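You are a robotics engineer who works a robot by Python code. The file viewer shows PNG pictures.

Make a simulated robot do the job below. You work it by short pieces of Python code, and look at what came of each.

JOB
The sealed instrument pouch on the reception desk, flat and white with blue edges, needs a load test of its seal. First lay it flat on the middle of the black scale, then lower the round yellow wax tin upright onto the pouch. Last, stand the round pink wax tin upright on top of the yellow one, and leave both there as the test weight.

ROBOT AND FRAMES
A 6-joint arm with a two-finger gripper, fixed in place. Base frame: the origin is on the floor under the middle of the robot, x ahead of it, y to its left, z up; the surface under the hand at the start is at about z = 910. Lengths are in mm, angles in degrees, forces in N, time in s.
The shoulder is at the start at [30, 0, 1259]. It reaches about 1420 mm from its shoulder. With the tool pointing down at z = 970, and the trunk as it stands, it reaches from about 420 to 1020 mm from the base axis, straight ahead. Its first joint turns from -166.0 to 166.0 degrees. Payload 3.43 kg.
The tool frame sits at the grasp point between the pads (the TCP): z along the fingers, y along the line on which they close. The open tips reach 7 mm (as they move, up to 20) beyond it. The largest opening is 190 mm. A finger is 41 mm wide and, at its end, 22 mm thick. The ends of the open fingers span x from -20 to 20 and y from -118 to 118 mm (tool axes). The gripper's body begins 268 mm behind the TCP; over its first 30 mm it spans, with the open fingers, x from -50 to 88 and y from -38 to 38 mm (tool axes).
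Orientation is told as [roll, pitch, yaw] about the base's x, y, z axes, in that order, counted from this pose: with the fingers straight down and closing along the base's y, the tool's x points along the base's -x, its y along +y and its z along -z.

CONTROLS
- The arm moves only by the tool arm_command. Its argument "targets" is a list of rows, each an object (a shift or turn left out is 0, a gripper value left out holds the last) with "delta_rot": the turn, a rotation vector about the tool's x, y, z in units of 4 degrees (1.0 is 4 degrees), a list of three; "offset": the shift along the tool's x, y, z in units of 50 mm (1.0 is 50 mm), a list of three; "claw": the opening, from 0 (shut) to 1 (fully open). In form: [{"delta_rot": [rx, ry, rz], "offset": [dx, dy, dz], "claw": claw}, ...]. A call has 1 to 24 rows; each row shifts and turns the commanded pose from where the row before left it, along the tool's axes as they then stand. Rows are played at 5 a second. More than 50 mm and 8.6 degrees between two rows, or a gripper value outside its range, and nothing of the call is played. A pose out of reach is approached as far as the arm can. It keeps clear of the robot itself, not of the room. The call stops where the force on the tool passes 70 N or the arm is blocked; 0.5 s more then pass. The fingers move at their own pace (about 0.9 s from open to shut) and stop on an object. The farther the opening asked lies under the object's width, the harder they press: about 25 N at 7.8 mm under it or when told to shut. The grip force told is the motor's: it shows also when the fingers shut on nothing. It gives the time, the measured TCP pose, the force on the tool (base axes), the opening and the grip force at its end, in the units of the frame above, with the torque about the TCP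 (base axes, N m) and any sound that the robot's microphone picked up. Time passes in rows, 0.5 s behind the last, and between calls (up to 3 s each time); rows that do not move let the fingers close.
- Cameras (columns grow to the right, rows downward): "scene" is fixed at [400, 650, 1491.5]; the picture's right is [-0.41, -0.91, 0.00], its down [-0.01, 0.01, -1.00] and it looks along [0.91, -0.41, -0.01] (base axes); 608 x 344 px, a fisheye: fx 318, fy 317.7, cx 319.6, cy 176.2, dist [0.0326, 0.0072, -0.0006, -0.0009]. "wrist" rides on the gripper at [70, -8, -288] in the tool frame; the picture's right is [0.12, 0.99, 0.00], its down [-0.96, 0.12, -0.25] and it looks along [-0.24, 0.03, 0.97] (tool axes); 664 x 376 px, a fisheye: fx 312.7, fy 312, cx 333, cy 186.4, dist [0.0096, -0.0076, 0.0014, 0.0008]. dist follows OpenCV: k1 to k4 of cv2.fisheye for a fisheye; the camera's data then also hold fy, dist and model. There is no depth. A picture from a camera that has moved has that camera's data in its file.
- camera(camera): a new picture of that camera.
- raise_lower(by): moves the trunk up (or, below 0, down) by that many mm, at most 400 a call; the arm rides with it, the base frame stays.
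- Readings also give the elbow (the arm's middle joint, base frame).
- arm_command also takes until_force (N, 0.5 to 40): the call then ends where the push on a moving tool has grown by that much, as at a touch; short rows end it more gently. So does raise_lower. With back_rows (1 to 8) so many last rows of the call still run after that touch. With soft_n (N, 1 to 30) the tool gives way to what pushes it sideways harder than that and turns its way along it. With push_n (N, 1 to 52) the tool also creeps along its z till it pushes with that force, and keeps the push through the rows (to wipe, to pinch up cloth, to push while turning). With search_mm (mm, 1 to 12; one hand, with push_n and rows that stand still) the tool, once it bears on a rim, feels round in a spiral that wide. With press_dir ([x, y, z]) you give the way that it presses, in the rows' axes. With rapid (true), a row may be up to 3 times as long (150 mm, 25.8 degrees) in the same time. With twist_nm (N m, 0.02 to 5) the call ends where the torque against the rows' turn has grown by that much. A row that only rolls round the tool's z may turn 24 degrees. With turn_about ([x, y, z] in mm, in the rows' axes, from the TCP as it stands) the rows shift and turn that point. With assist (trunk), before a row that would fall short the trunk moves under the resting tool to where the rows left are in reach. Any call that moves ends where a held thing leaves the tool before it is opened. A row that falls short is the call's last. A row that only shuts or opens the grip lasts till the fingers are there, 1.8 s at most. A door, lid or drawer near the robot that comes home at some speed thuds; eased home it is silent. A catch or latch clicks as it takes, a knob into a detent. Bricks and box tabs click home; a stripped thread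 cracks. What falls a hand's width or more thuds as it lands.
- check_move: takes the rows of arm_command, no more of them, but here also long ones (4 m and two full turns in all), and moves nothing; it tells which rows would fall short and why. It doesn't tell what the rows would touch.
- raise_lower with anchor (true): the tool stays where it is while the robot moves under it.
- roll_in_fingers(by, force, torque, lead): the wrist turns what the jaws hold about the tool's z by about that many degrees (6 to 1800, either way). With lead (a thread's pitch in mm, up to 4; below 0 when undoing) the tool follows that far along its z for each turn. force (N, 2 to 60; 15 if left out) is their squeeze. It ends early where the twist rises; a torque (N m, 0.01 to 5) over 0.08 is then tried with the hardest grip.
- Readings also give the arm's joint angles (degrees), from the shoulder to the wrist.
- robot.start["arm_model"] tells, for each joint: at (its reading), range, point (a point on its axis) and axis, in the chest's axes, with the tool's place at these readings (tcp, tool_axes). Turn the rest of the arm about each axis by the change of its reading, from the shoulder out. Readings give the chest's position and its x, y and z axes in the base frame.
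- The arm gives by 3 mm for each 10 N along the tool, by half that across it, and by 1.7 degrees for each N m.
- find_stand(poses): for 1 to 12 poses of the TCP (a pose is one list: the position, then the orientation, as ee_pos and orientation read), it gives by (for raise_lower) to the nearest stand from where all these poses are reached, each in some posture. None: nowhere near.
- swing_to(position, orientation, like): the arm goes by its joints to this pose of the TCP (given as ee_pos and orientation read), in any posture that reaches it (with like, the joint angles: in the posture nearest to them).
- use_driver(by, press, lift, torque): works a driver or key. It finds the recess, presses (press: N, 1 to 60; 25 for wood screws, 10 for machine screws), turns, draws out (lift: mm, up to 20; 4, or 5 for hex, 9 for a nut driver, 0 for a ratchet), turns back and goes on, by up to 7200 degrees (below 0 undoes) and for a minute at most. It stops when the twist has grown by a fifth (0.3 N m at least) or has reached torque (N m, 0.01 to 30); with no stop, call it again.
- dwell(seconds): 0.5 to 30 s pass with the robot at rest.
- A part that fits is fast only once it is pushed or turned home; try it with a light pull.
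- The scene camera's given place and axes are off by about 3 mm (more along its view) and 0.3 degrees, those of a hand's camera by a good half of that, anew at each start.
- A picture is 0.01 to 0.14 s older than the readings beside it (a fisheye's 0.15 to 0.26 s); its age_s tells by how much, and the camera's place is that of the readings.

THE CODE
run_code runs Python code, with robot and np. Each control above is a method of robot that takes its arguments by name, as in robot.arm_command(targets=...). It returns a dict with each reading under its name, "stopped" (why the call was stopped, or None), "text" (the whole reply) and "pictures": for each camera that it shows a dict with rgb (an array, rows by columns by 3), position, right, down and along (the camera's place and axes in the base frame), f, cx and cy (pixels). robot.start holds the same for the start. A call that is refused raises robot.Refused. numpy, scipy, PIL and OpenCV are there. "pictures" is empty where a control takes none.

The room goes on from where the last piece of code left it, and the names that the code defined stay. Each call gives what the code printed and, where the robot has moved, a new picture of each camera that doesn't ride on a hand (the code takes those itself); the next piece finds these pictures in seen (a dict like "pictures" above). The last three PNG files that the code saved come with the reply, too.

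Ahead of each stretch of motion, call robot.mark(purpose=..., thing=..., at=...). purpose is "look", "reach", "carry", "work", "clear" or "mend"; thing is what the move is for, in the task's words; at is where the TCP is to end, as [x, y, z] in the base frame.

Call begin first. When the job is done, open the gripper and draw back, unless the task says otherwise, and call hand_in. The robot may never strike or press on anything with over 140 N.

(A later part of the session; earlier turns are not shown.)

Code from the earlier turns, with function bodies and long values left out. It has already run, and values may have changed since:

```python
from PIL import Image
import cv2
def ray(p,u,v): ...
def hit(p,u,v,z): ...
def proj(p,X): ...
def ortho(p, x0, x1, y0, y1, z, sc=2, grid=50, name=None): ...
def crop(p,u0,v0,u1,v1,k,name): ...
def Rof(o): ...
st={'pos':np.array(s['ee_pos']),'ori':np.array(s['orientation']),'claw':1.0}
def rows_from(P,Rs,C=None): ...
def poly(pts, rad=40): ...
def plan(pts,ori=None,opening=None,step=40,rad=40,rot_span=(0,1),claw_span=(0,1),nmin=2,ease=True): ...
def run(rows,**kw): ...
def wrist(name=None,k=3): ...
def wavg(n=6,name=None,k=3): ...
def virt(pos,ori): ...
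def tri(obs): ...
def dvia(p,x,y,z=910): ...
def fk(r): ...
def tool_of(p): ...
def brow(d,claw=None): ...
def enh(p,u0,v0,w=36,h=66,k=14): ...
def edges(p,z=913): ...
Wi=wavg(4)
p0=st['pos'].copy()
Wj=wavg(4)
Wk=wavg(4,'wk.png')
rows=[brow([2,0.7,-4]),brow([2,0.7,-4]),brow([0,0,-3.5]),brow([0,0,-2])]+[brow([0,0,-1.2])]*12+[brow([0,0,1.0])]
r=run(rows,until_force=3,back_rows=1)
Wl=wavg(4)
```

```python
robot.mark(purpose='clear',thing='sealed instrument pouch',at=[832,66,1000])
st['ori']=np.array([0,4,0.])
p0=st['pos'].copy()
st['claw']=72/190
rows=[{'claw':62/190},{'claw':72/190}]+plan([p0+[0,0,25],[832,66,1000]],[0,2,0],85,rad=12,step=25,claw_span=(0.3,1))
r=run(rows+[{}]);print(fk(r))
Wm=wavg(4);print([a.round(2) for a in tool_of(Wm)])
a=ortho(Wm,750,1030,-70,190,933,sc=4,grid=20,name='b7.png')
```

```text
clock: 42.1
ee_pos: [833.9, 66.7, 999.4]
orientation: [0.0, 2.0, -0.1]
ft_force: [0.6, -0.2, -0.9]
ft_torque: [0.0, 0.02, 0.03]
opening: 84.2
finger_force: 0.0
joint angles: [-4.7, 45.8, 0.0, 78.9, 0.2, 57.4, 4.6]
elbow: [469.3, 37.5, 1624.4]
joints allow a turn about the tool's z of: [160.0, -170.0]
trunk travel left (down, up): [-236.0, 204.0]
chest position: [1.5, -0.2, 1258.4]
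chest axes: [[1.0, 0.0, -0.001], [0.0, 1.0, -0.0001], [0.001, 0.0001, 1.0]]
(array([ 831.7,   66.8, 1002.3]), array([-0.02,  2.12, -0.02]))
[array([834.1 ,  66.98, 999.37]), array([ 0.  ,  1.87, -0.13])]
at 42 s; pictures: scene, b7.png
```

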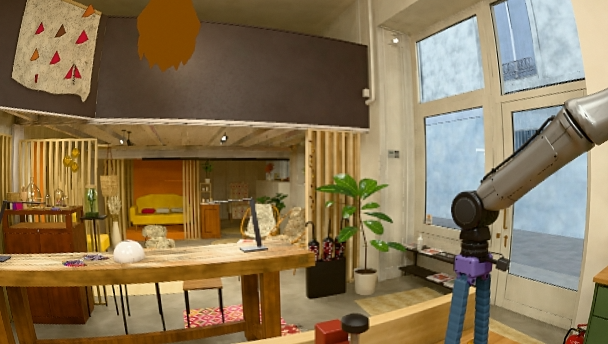

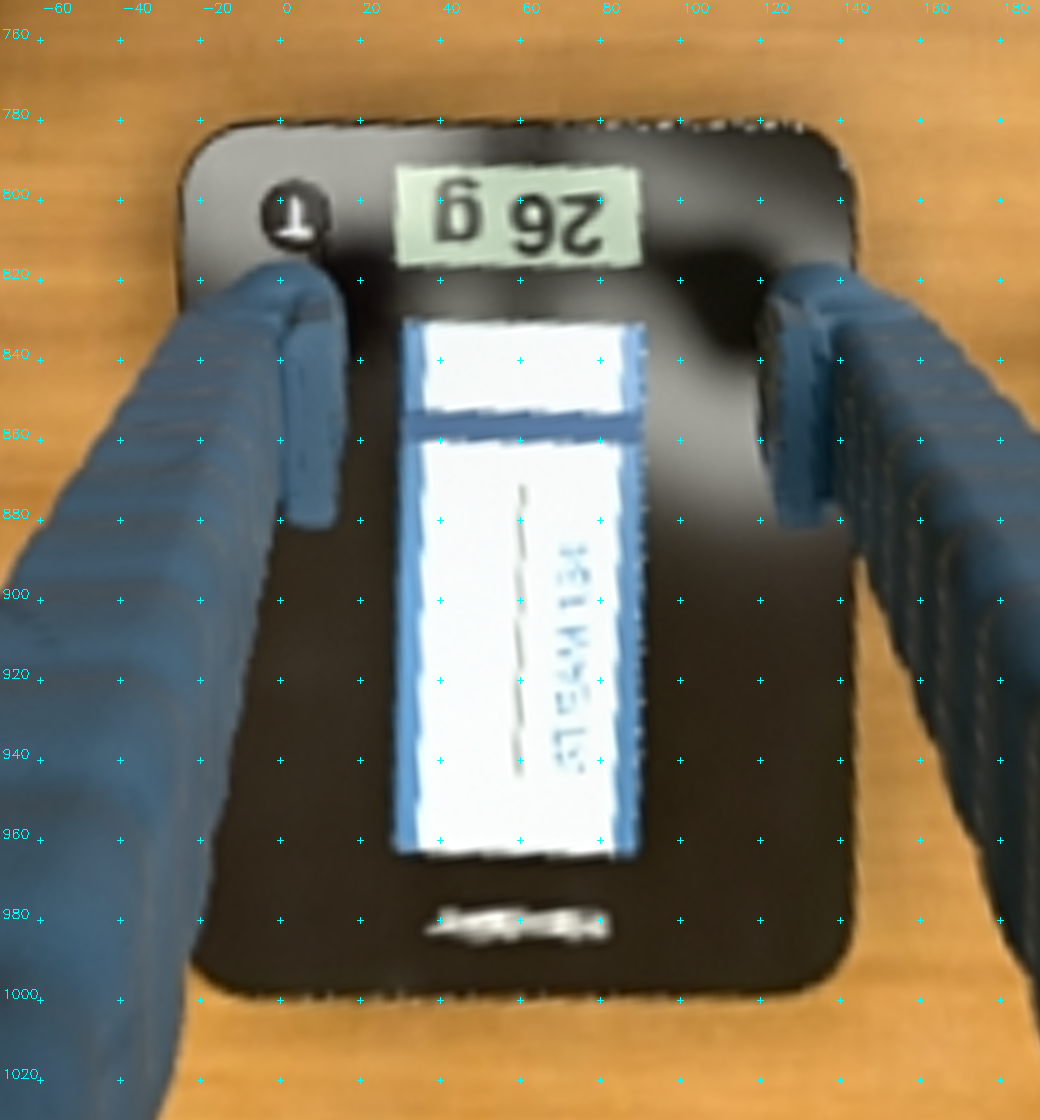

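```python
robot.mark(purpose='reach',thing='yellow wax tin',at=[599,248,960])
st['ori']=np.array([0,2,0.])
r=run(plan([[760,120,1045],[599,248,1050],[599,248,1015]],[0,0,0],130,rad=30,step=45,claw_span=(0,0.8))+[{}]);print(fk(r))
Wn=wavg(4);print([a.round(2) for a in tool_of(Wn)])
a=ortho(Wn,500,700,140,360,975,sc=5,grid=10,name='b8.png')
```

```text
clock: 44.6
ee_pos: [595.8, 249.2, 1018.9]
orientation: [0.1, 0.3, -0.2]
ft_force: [0.5, 0.5, 0.2]
ft_torque: [-0.04, 0.01, 0.02]
opening: 130.0
finger_force: 0.1
joint angles: [-23.5, 28.4, 0.0, 112.2, 0.4, 39.5, 23.5]
elbow: [314.9, 124.8, 1740.7]
joints allow a turn about the tool's z of: [150.0, -190.0]
trunk travel left (down, up): [-236.0, 204.0]
chest position: [1.0, -0.3, 1258.5]
chest axes: [[1.0, 0.0, -0.0007], [0.0, 1.0, -0.0001], [0.0007, 0.0001, 1.0]]
(array([ 595.8,  247.6, 1021.3]), array([ 0.18,  0.19, -0.31]))
[array([ 597.14,  247.41, 1017.22]), array([ 0.12,  0.08, -0.18])]
at 45 s; pictures: scene, b8.png
```

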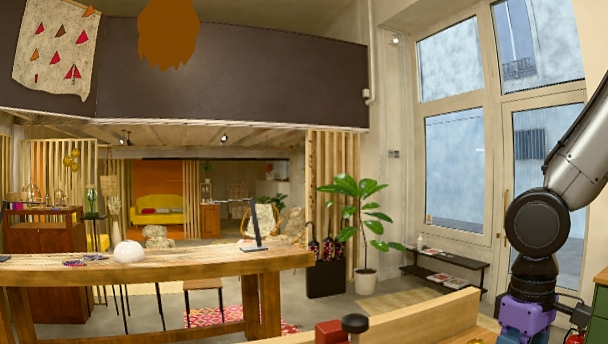

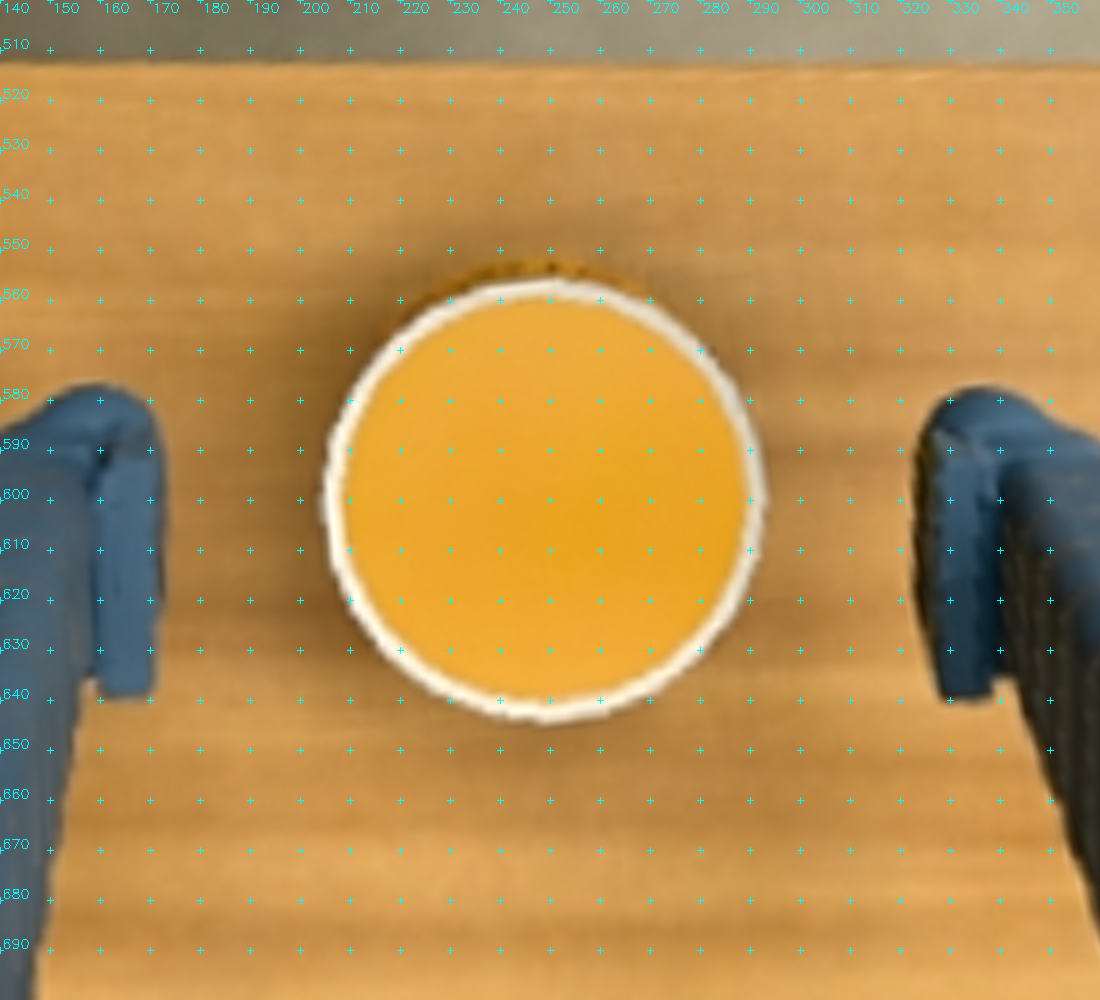

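```python
st['ori']=np.array([0,0,0.])
p0=st['pos'].copy()
r=run(plan([[p0[0]+3,p0[1]+1.7,961]],None,114,step=22)+[{}]);print(fk(r))
Wo=wavg(4);print([a.round(2) for a in tool_of(Wo)])
a=ortho(Wo,500,700,140,360,975,sc=5,grid=10,name='b9.png')
```

```text
clock: 46.2
ee_pos: [598.7, 247.8, 959.0]
orientation: [0.1, -0.2, -0.2]
ft_force: [0.3, 0.5, -0.3]
ft_torque: [0.01, 0.03, 0.01]
opening: 113.1
finger_force: 0.0
joint angles: [-23.6, 32.9, 0.0, 114.4, 0.0, 32.4, 23.8]
elbow: [349.0, 138.5, 1713.9]
joints allow a turn about the tool's z of: [150.0, -190.0]
trunk travel left (down, up): [-236.0, 204.0]
chest position: [1.1, -0.4, 1258.4]
chest axes: [[1.0, 0.0, -0.0008], [0.0, 1.0, 0.0], [0.0008, 0.0, 1.0]]
(array([598.1, 247.7, 961.5]), array([ 0.12, -0.27, -0.21]))
[array([599.72, 246.7 , 958.86]), array([ 0.15, -0.36, -0.2 ])]
at 46 s; pictures: scene, b9.png
```

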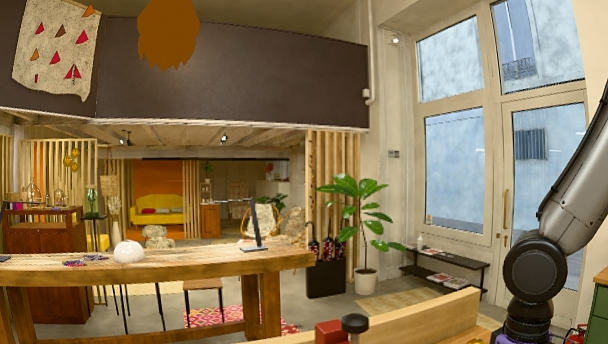

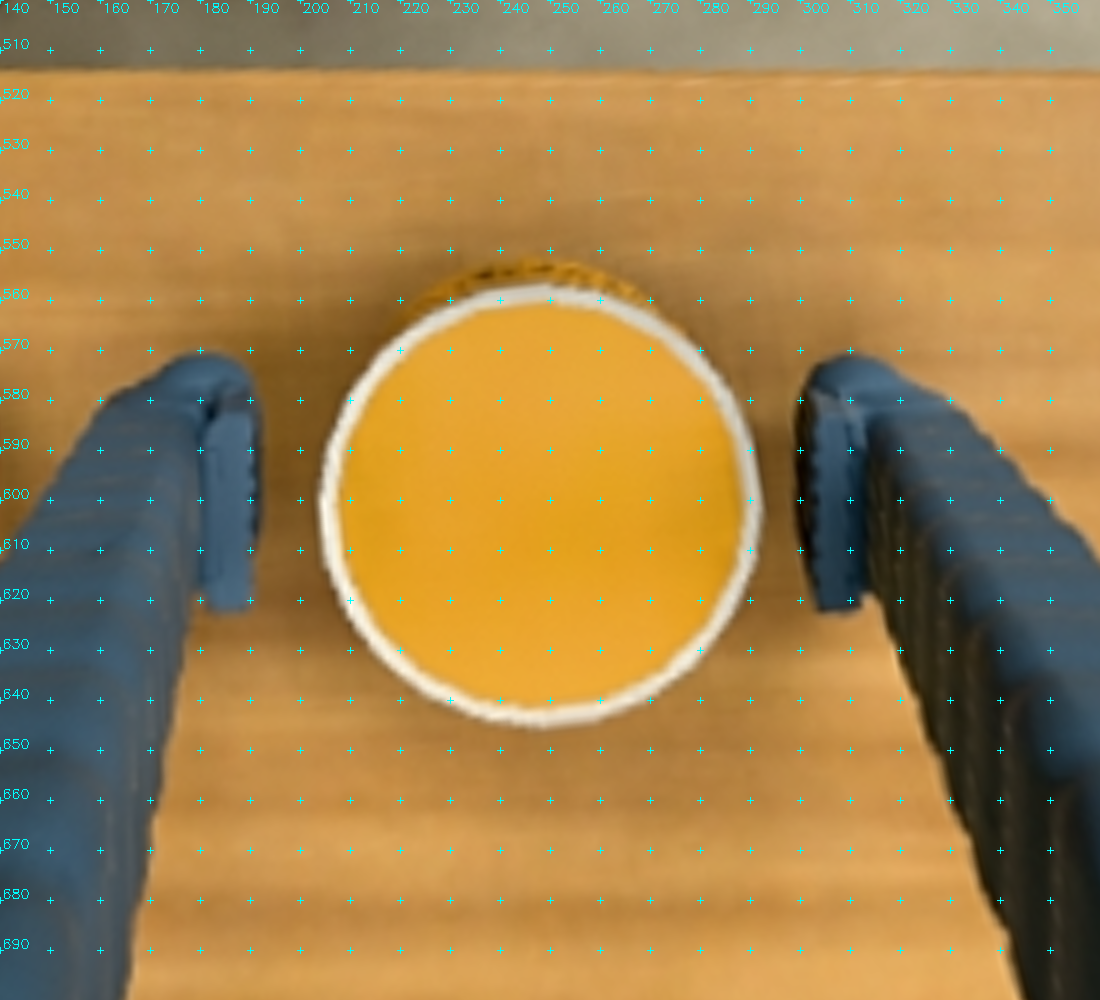

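```python
r=run([brow([0,2,0],100),{'claw':90/190},{'claw':76/190},{},{}]);print(fk(r))
Wp=wavg(4);print([a.round(2) for a in tool_of(Wp)])
a=ortho(Wp,500,700,140,360,975,sc=5,grid=10,name='c1.png')
```

```text
clock: 47.5
ee_pos: [599.0, 251.3, 958.0]
orientation: [0.1, -0.1, -0.2]
ft_force: [0.2, -0.3, -0.1]
mean force: [-0.03, -0.22, 0.07]
ft_torque: [-0.04, -0.01, 0.01]
opening: 89.6
finger_force: 24.8
joint angles: [-23.8, 33.1, 0.0, 114.1, 0.0, 32.7, 24.0]
elbow: [346.1, 144.4, 1714.7]
joints allow a turn about the tool's z of: [150.0, -190.0]
trunk travel left (down, up): [-236.0, 204.0]
chest position: [1.2, -0.3, 1258.4]
chest axes: [[1.0, 0.0, -0.0009], [0.0, 1.0, -0.0001], [0.0009, 0.0001, 1.0]]
(array([598. , 250. , 960.6]), array([ 0.03, -0.08, -0.21]))
[array([600.91, 248.64, 958.51]), array([-0.01, -0.34, -0.15])]
at 48 s; pictures: scene, c1.png
```

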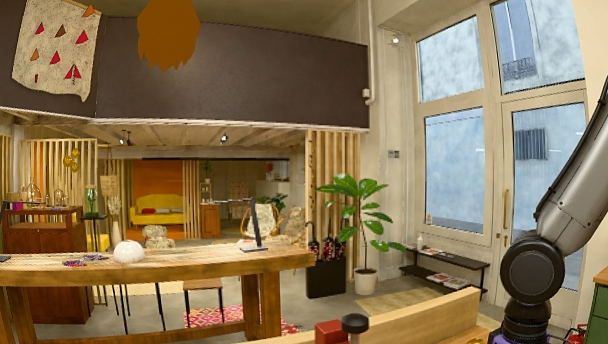

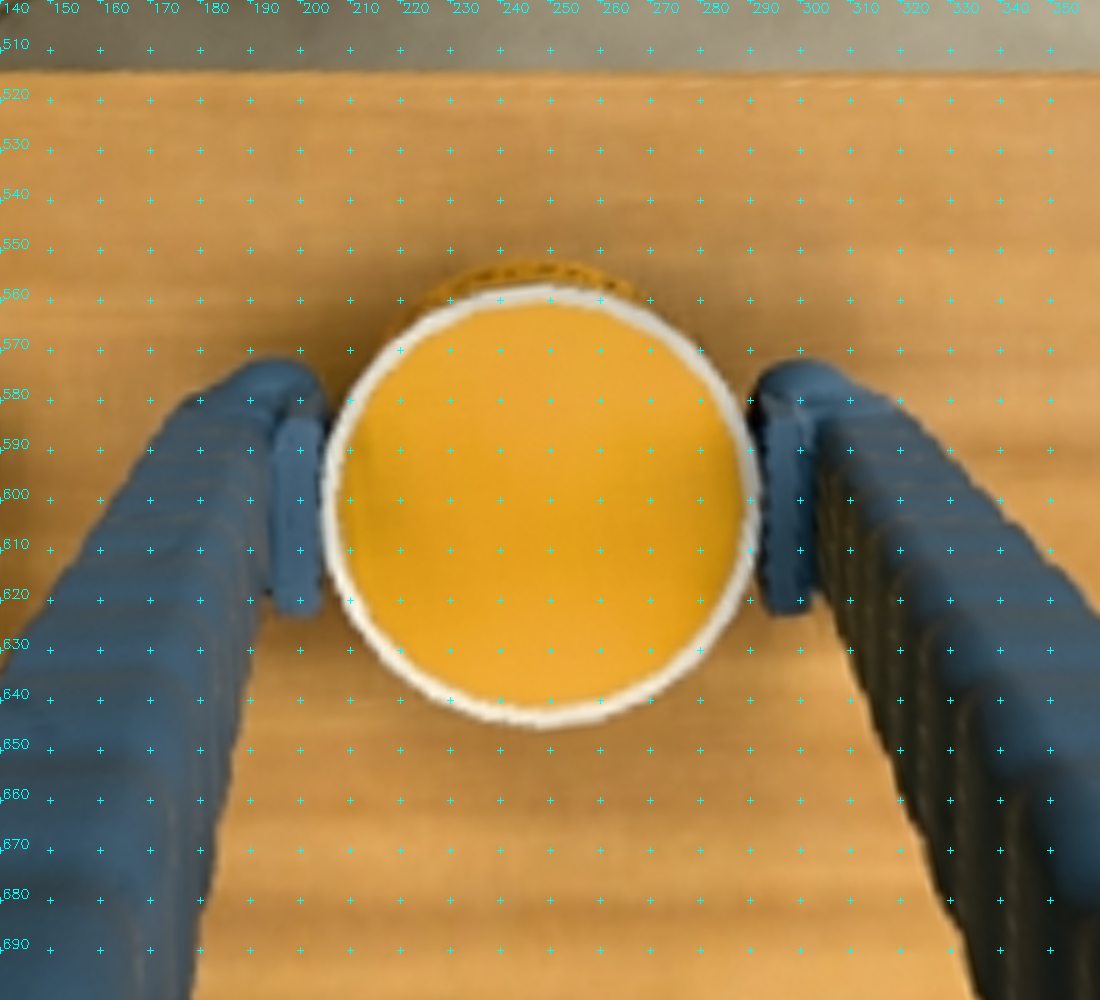

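```python
robot.mark(purpose='carry',thing='yellow wax tin',at=[896,61,980])
st['ori']=np.array([0,0,0.])
p0=st['pos'].copy()
def disc(p,z,c,col):
    sc=4;o=ortho(p,c[0]-65,c[0]+65,c[1]-65,c[1]+65,z,sc=sc,grid=0).astype(float)
    ch=o[...,2] if col=='y' else o[...,1]-o[...,0]
    pts=[]
    for a in np.radians(np.arange(0,360,6)):
        rr=np.arange(30,56,0.25);v=cv2.remap(ch.astype(np.float32),((65+rr*np.sin(a))*sc).astype(np.float32)[None],((65+rr*np.cos(a))*sc).astype(np.float32)[None],cv2.INTER_LINEAR)[0]
        g=np.gradient(v);i=np.argmax(g>0.6*g.max());i+=np.argmax(g[i:i+8]);pts.append([rr[i]*np.cos(a),rr[i]*np.sin(a)])
    pts=np.array(pts);m=np.ones(len(pts),bool)
    for _ in range(4):
        x=np.linalg.lstsq(np.c_[2*pts[m],np.ones(m.sum())],(pts[m]**2).sum(1),rcond=None)[0];R=np.sqrt(x[2]+x[0]**2+x[1]**2)
        e=abs(np.linalg.norm(pts-x[:2],axis=1)-R);m=e<max(0.5,2*np.median(e))
    return np.array([c[0]+x[0],c[1]+x[1],R])
def inhand(p,col):
    q=virt([0,0,0],[0,0,0]);q['rgb']=p['rgb'];return disc(q,16.5,[0,0],col).round(2)
h0=inhand(Wp,'y');print('in hand',h0)
r=run(plan([p0+[0,0,20],p0+[6,-4,38]],rad=8,step=20))
h1=inhand(wavg(3),'y');print('in hand',h1)
if abs(h1-h0).max()<1.5 and r['finger_force']>18 and abs(r['opening']-89.6)<1:
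    st['ori']=np.array([0,0,0.])
    r=run(plan([[650,210,1032],[850,75,1032],[896,61,1022],[896,61,1000]],rad=35,step=36)+[{},{}]);print(fk(r))
Wq=wavg(4);print([a.round(2) for a in tool_of(Wq)],inhand(Wq,'y'))
a=ortho(Wq,750,1030,-70,190,933,sc=4,grid=20,name='c2.png')
```

```text
in hand [ 0.29 -0.58 40.7 ]
clock: 48.5
ee_pos: [605.7, 245.7, 996.6]
orientation: [0.1, -0.1, -0.2]
ft_force: [0.1, 0.7, -3.5]
ft_torque: [-0.04, 0.01, 0.02]
opening: 89.6
finger_force: 24.6
joint angles: [-23.1, 30.4, 0.0, 112.3, 0.0, 37.2, 23.3]
elbow: [333.0, 128.9, 1728.1]
joints allow a turn about the tool's z of: [150.0, -190.0]
trunk travel left (down, up): [-236.0, 204.0]
chest position: [1.3, -0.4, 1258.4]
chest axes: [[1.0, 0.0, -0.0009], [0.0, 1.0, 0.0], [0.0009, 0.0, 1.0]]
in hand [ 0.33 -0.56 40.71]
clock: 51.4
ee_pos: [897.3, 62.5, 999.5]
orientation: [0.2, -0.2, -0.3]
ft_force: [0.0, 0.4, -3.6]
mean force: [0.53, -0.18, -3.66]
ft_torque: [0.01, -0.03, 0.02]
opening: 89.6
finger_force: 24.4
joint angles: [-4.1, 50.5, 0.0, 68.4, 0.0, 60.9, 4.3]
elbow: [496.8, 36.2, 1586.6]
joints allow a turn about the tool's z of: [160.0, -170.0]
trunk travel left (down, up): [-236.0, 204.0]
chest position: [2.2, -0.8, 1256.7]
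chest axes: [[1.0, 0.0, -0.0012], [0.0, 1.0, -0.0001], [0.0012, 0.0001, 1.0]]
(array([ 897. ,   61.2, 1002.2]), array([ 0.  , -0.17, -0.21]))
[array([ 898.03,   61.07, 1000.6 ]), array([ 0.06, -0.4 , -0.19])] [ 0.36 -0.53 40.7 ]
at 51 s; pictures: scene, c2.png
```

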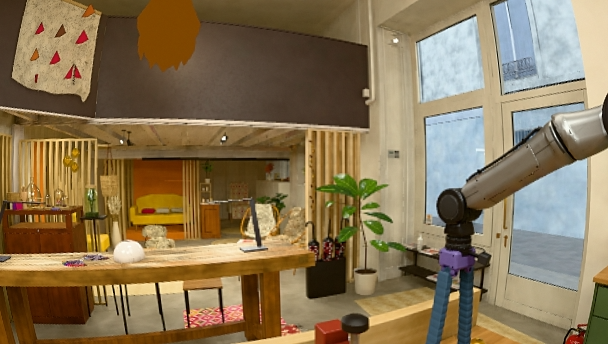

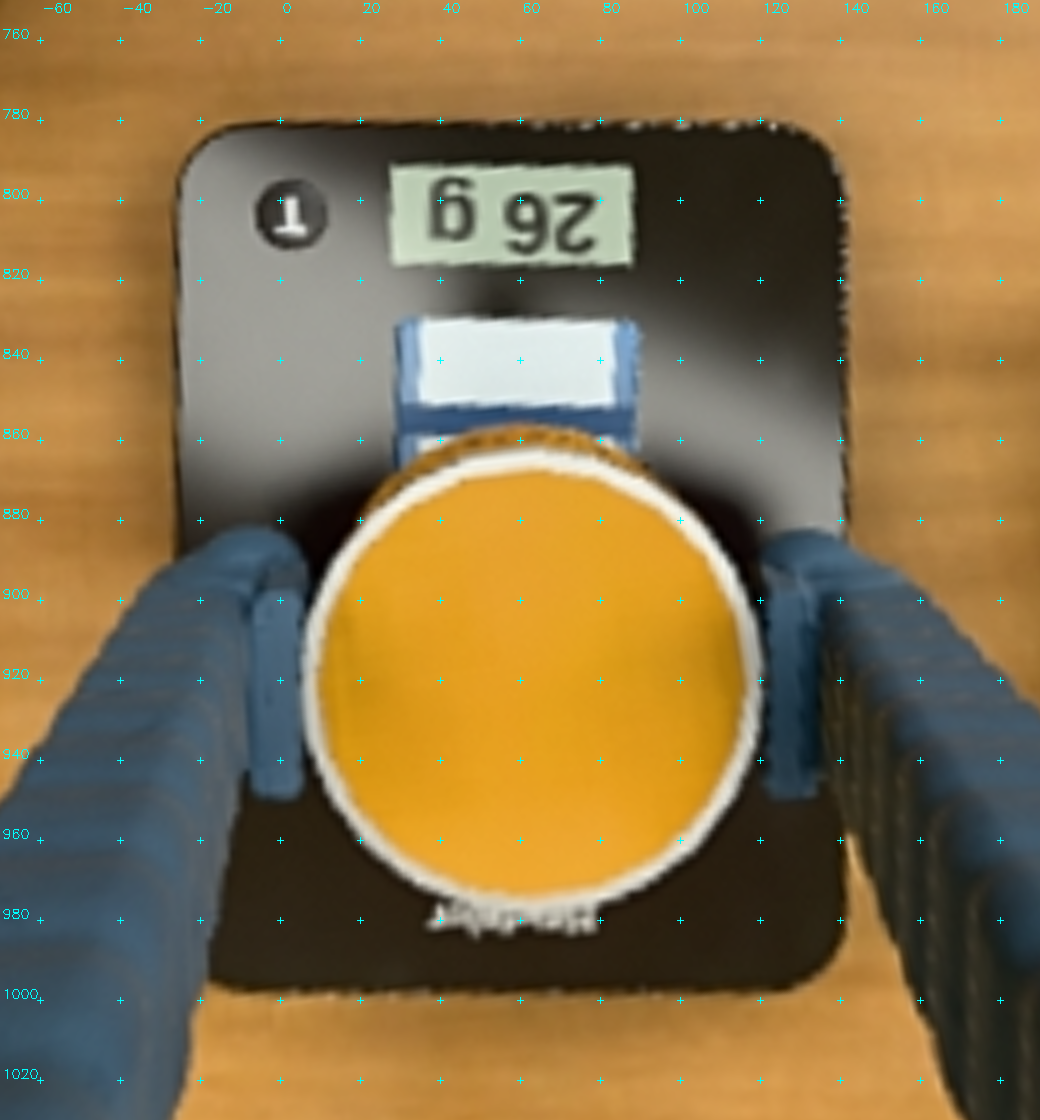

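```python
st['ori']=np.array([0,0,0.])
rows=[brow([-1.4,-1,-4]),brow([-1.4,-1,-5]),brow([0,0,-4]),brow([0,0,-2.5])]+[brow([0,0,-1.2])]*12
r=run(rows,until_force=4);print(fk(r))
Wr=wavg(4);print([a.round(2) for a in tool_of(Wr)],inhand(Wr,'y'))
a=ortho(Wr,750,1030,-70,190,933,sc=4,grid=20,name='c3.png')
```

```text
clock: 53.8
ee_pos: [894.0, 60.8, 980.4]
orientation: [0.2, -0.1, -0.3]
ft_force: [0.0, -0.1, -1.7]
ft_torque: [-0.03, 0.01, 0.01]
opening: 89.6
finger_force: 24.8
joint angles: [-4.0, 51.1, 0.0, 70.0, 0.1, 58.8, 4.2]
elbow: [502.7, 34.8, 1579.9]
joints allow a turn about the tool's z of: [160.0, -170.0]
trunk travel left (down, up): [-236.0, 204.0]
chest position: [2.4, -0.8, 1256.6]
chest axes: [[1.0, 0.0, -0.0014], [0.0, 1.0, -0.0001], [0.0014, 0.0001, 1.0]]
stopped in row 10: the force on the tool changed by as much as was asked; the commanded pose now lies on the row's line, as far along as the tool got
(array([893.2,  60. , 981.9]), array([ 0.08, -0.06, -0.26]))
[array([895.29,  58.75, 980.9 ]), array([ 0.1 , -0.31, -0.22])] [ 0.36 -0.55 40.71]
at 54 s; pictures: scene, c3.png
```

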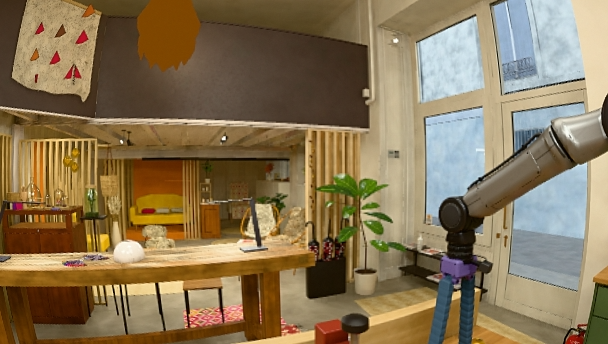

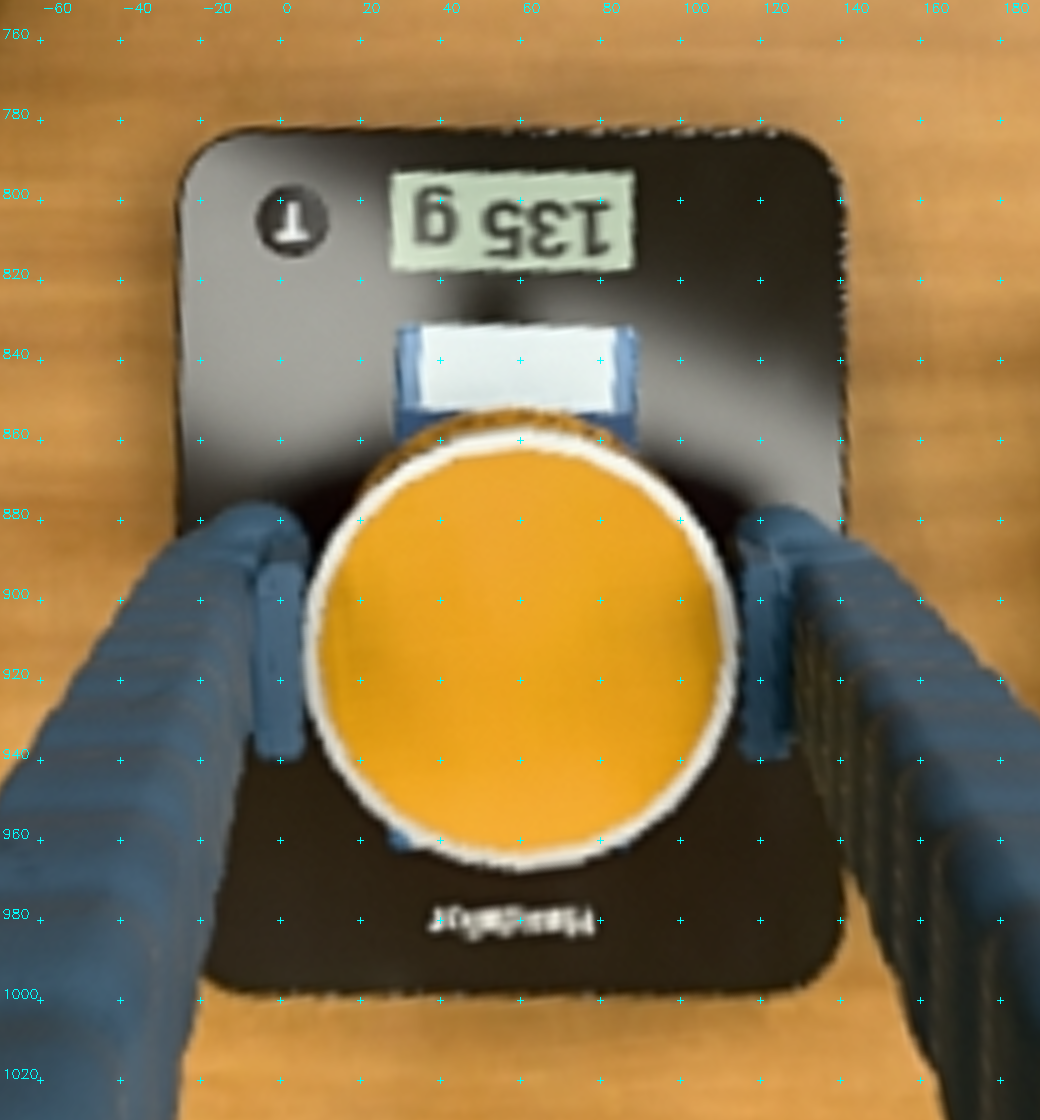

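```python
robot.mark(purpose='clear',thing='yellow wax tin',at=[894,60,1042])
st['ori']=np.array([0,0,0.])
p0=st['pos'].copy()
st['claw']=112/190
rows=[brow([0,0,-0.6],86),{'claw':96/190},{'claw':112/190}]+plan([p0+[0,0,62]],None,122,step=30)
r=run(rows);print(fk(r))
Ws=wavg(4);print([a.round(2) for a in tool_of(Ws)]);d=disc(Ws,997,[896,58],'y');print(d)
a=ortho(Ws,750,1030,-70,190,933,sc=4,grid=20,name='c4.png')
if r['stopped'] is None and abs(d[0]-896)<6 and abs(d[1]-58)<6:
    robot.mark(purpose='reach',thing='pink wax tin',at=[723,-121,959])
    st['ori']=np.array([0,0,0.])
    r=run(plan([[865,30,1052],[735,-108,1045],[723,-121,1015]],[0,0,0],130,rad=30,step=45)+[{}]);print(fk(r))
    Wt=wavg(4);print([a.round(2) for a in tool_of(Wt)],disc(Wt,975,[723,-122],'p'))
    a=ortho(Wt,620,830,-240,0,975,sc=5,grid=10,name='c5.png')
```

```text
clock: 55.9
ee_pos: [893.5, 61.6, 1041.7]
orientation: [0.1, 0.1, -0.3]
ft_force: [0.2, -0.2, 0.4]
ft_torque: [0.0, 0.01, -0.02]
opening: 120.9
finger_force: 0.0
joint angles: [-4.0, 48.5, 0.0, 66.7, 0.1, 64.7, 4.2]
elbow: [485.8, 30.8, 1603.6]
joints allow a turn about the tool's z of: [160.0, -170.0]
trunk travel left (down, up): [-236.0, 204.0]
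chest position: [2.1, -0.8, 1256.6]
chest axes: [[1.0, 0.0, -0.0011], [0.0, 1.0, -0.0001], [0.0011, 0.0001, 1.0]]
(array([ 894.6,   60.1, 1044.4]), array([ 0.09, -0.07, -0.25]))
[array([ 895.84,   61.4 , 1042.11]), array([ 0.1 , -0.16, -0.16])]
[895.56252596  59.70568286  40.86391396]
clock: 58.0
ee_pos: [722.9, -121.8, 1015.5]
orientation: [0.2, 0.2, -0.2]
ft_force: [0.4, 0.0, 0.5]
ft_torque: [0.0, 0.0, 0.05]
opening: 127.5
finger_force: 0.0
joint angles: [10.1, 35.0, 0.0, 99.1, 0.2, 46.1, -10.1]
elbow: [389.4, -64.1, 1698.5]
joints allow a turn about the tool's z of: [180.0, -160.0]
trunk travel left (down, up): [-236.0, 204.0]
chest position: [1.9, -0.8, 1256.6]
chest axes: [[1.0, 0.0, -0.001], [0.0, 1.0, -0.0001], [0.001, 0.0001, 1.0]]
(array([ 722.7, -123. , 1017.1]), array([ 0.17,  0.19, -0.14]))
[array([ 724.68, -122.79, 1016.62]), array([ 0.18,  0.01, -0.17])] [ 725.61645829 -121.97941809   40.52530385]
at 58 s; pictures: scene, c4.png, c5.png
```

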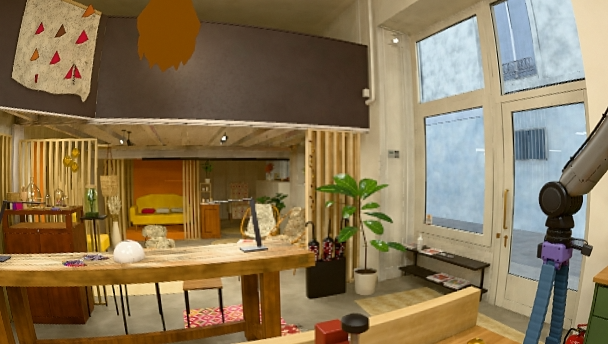

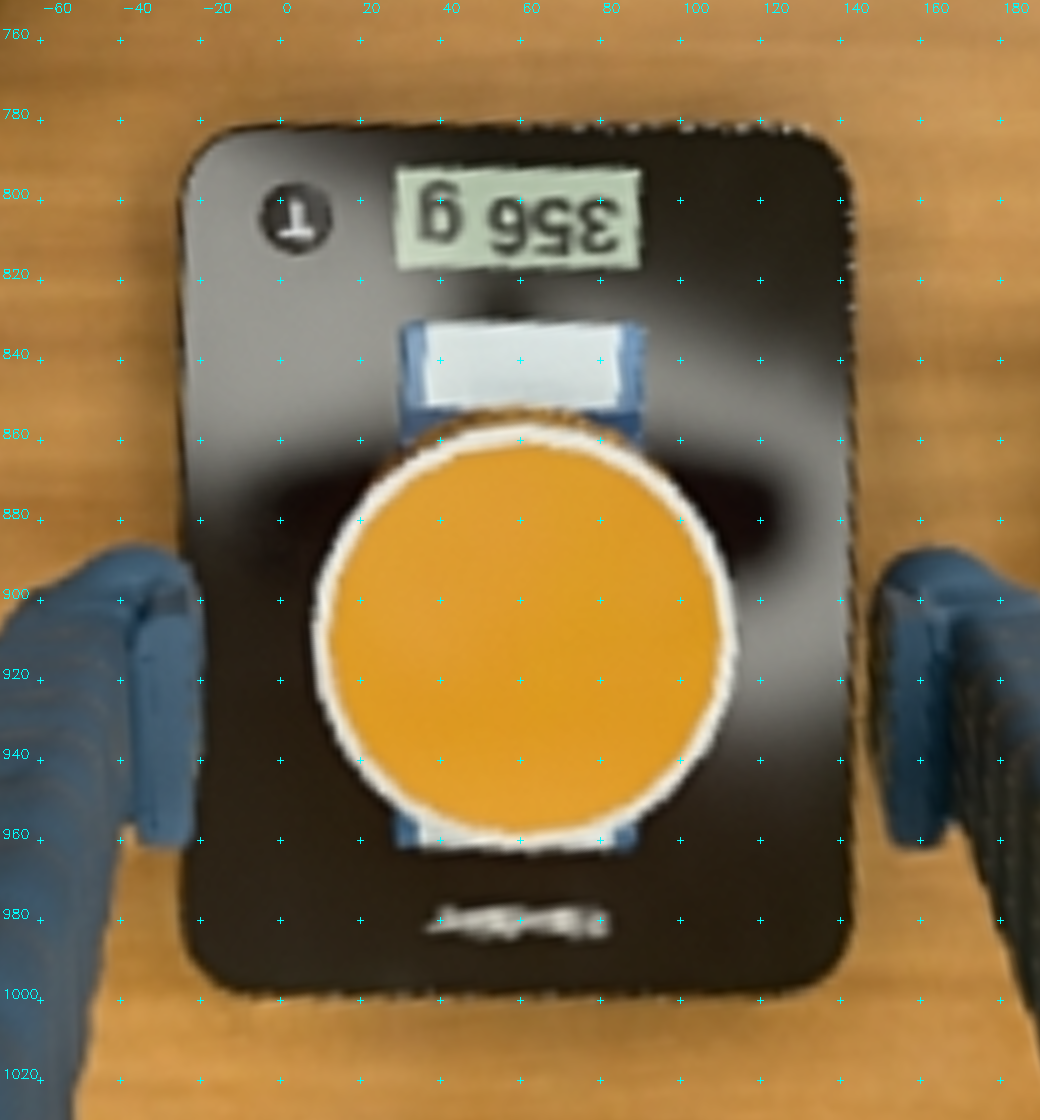

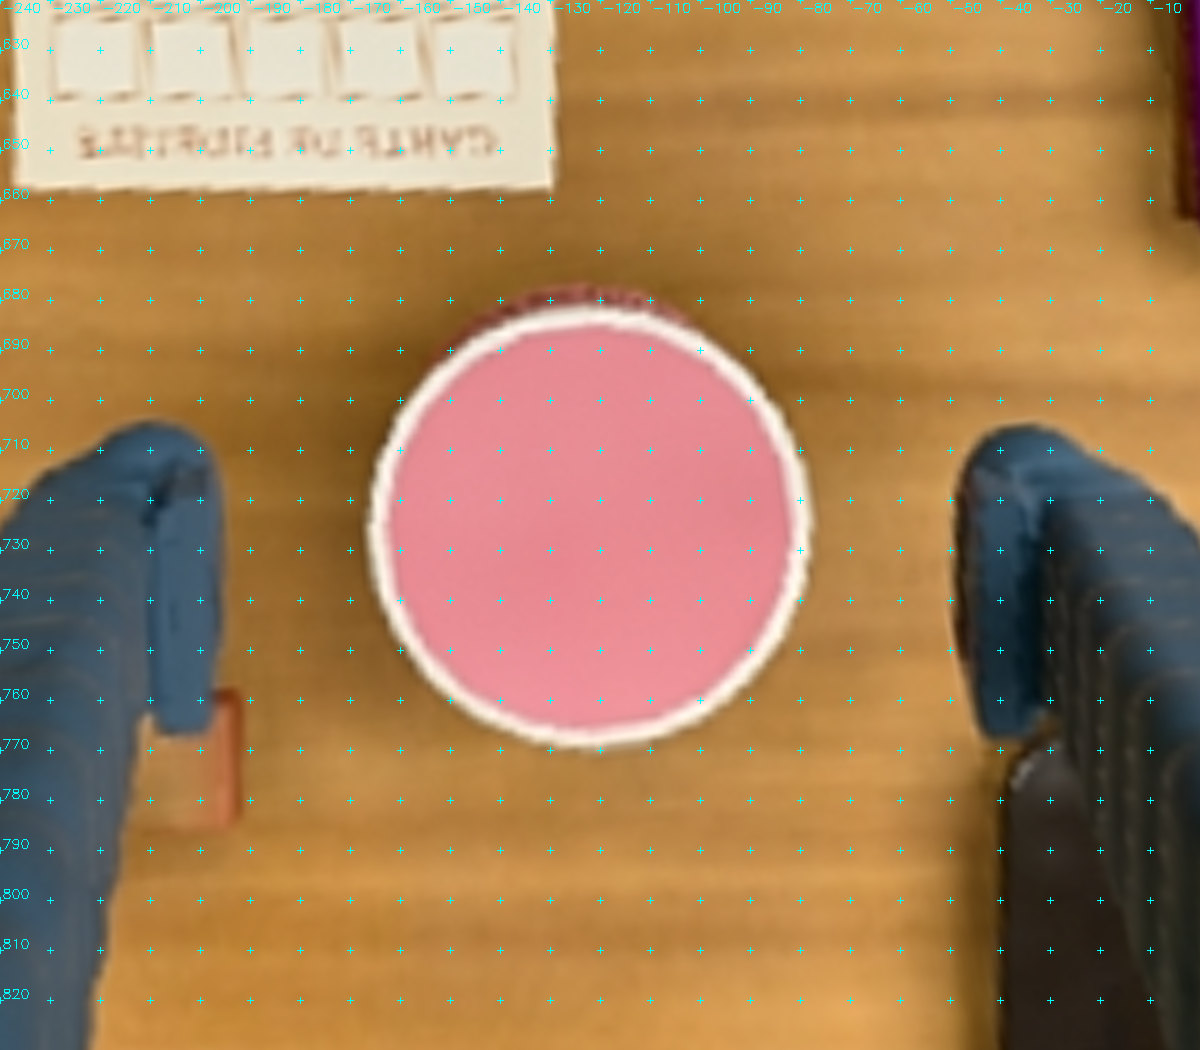

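```python
st['ori']=np.array([0,0,0.])
p0=st['pos'].copy()
r=run(plan([[p0[0]+0.7,p0[1]+1.4,959]],None,112,step=22)+[{}]);print(fk(r))
Wu=wavg(4);h=inhand(Wu,'p');print('in hand',h)
if abs(h[0])<5 and abs(h[1])<5 and abs(h[2]-40.6)<1.5:
    r=run([brow([h[0]-0.3,h[1]+0.55,0],100),{'claw':90/190},{'claw':76/190},{},{}]);print(fk(r))
Wv=wavg(4);print([a.round(2) for a in tool_of(Wv)],inhand(Wv,'p'))
a=ortho(Wv,620,830,-240,0,975,sc=5,grid=10,name='c6.png')
```

```text
clock: 59.2
ee_pos: [722.7, -122.0, 958.9]
orientation: [-0.1, 0.0, -0.1]
ft_force: [0.1, -0.6, 1.2]
ft_torque: [0.01, -0.01, 0.02]
opening: 111.4
finger_force: 0.1
joint angles: [9.9, 38.6, 0.0, 101.3, -0.2, 40.0, -9.6]
elbow: [414.7, -66.5, 1677.2]
joints allow a turn about the tool's z of: [180.0, -160.0]
trunk travel left (down, up): [-236.0, 204.0]
chest position: [2.1, -1.0, 1256.6]
chest axes: [[1.0, 0.0, -0.0011], [0.0, 1.0, 0.0001], [0.0011, -0.0001, 1.0]]
(array([ 723.3, -122.8,  960.3]), array([-0.14, -0.05, -0.15]))
in hand [-1.14  0.72 40.14]
clock: 60.4
ee_pos: [721.0, -119.3, 960.1]
orientation: [-0.1, 0.0, -0.2]
ft_force: [1.9, 1.7, 2.3]
mean force: [0.83, 0.45, 1.12]
ft_torque: [0.01, -0.03, -0.02]
opening: 89.2
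finger_force: 24.8
joint angles: [9.8, 38.4, 0.0, 101.6, -0.2, 39.9, -9.5]
elbow: [412.4, -68.4, 1677.8]
joints allow a turn about the tool's z of: [180.0, -160.0]
trunk travel left (down, up): [-236.0, 204.0]
chest position: [1.9, -0.9, 1256.6]
chest axes: [[1.0, 0.0, -0.0009], [0.0, 1.0, 0.0], [0.0009, 0.0, 1.0]]
(array([ 721.5, -121.2,  961.3]), array([-0.15, -0.07, -0.15]))
[array([ 721.55, -120.84,  958.34]), array([-0.09, -0.13, -0.15])] [ 2.21 -0.76 40.45]
at 60 s; pictures: scene, c6.png
```

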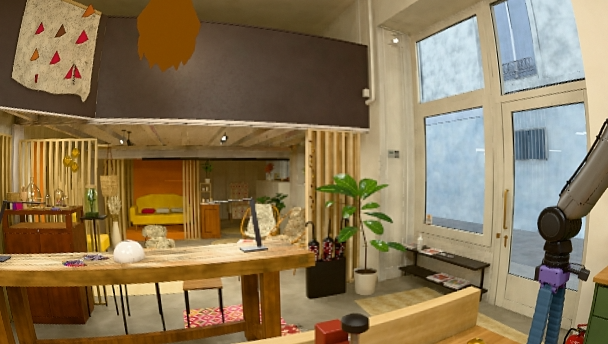

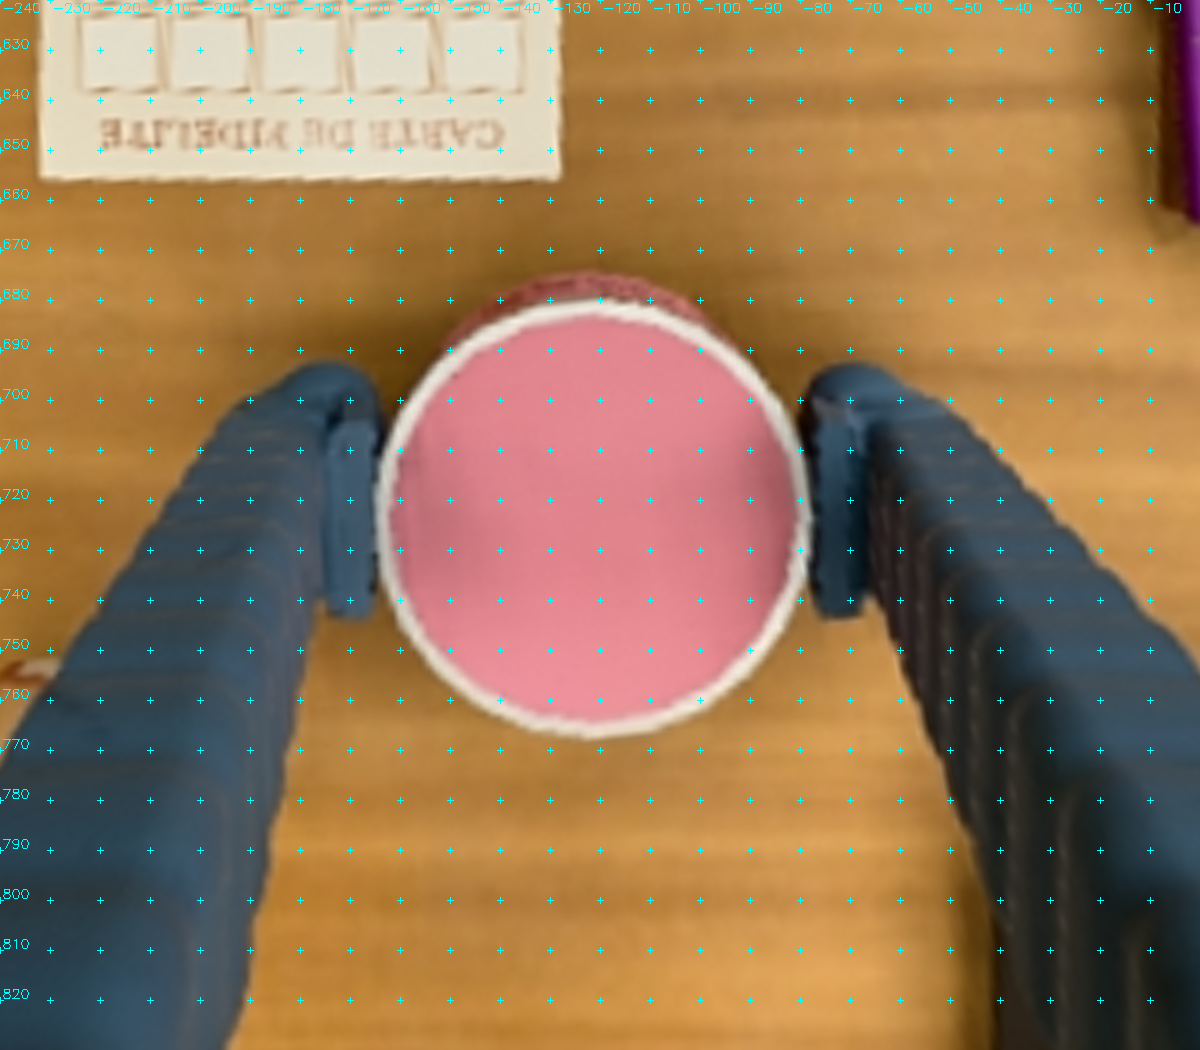

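```python
robot.mark(purpose='carry',thing='pink wax tin',at=[892.5,61,1046])
st['ori']=np.array([0,0,0.])
st['pos']=np.array([721,-120,959.]);p0=st['pos'].copy()
rows=plan([p0+[0,0,55],[775,-63,1088],[892.5,61,1090],[892.5,61,1066]],rad=40,step=34)
print(len(rows),robot.check_move(targets=rows)['text'])
r=run(rows+[{},{}]);print(fk(r))
Ww=wavg(5);print([a.round(2) for a in tool_of(Ww)],inhand(Ww,'p'))
a=ortho(Ww,750,1030,-70,190,933,sc=4,grid=20,name='c7.png')
a=ortho(Ww,810,930,-10,130,997,sc=8,grid=10,name='c8.png')
```

```text
12 every row is in reach
clock: 63.6
ee_pos: [892.6, 62.3, 1067.7]
orientation: [0.0, 0.1, -0.2]
ft_force: [0.6, 0.8, -2.7]
mean force: [-0.1, -0.2, -3.66]
ft_torque: [0.02, 0.0, 0.0]
opening: 89.2
finger_force: 25.1
joint angles: [-4.1, 47.4, 0.0, 65.5, 0.1, 67.1, 4.2]
elbow: [480.9, 30.4, 1613.2]
joints allow a turn about the tool's z of: [160.0, -170.0]
trunk travel left (down, up): [-236.0, 204.0]
chest position: [2.3, -0.8, 1256.6]
chest axes: [[1.0, 0.0, -0.0013], [0.0, 1.0, -0.0001], [0.0013, 0.0001, 1.0]]
(array([ 892.7,   61.5, 1069.5]), array([ 0.08,  0.04, -0.14]))
[array([ 892.73,   62.25, 1066.65]), array([ 0.17, -0.02, -0.11])] [ 2.29 -0.67 40.59]
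at 64 s; pictures: scene, c7.png, c8.png
```

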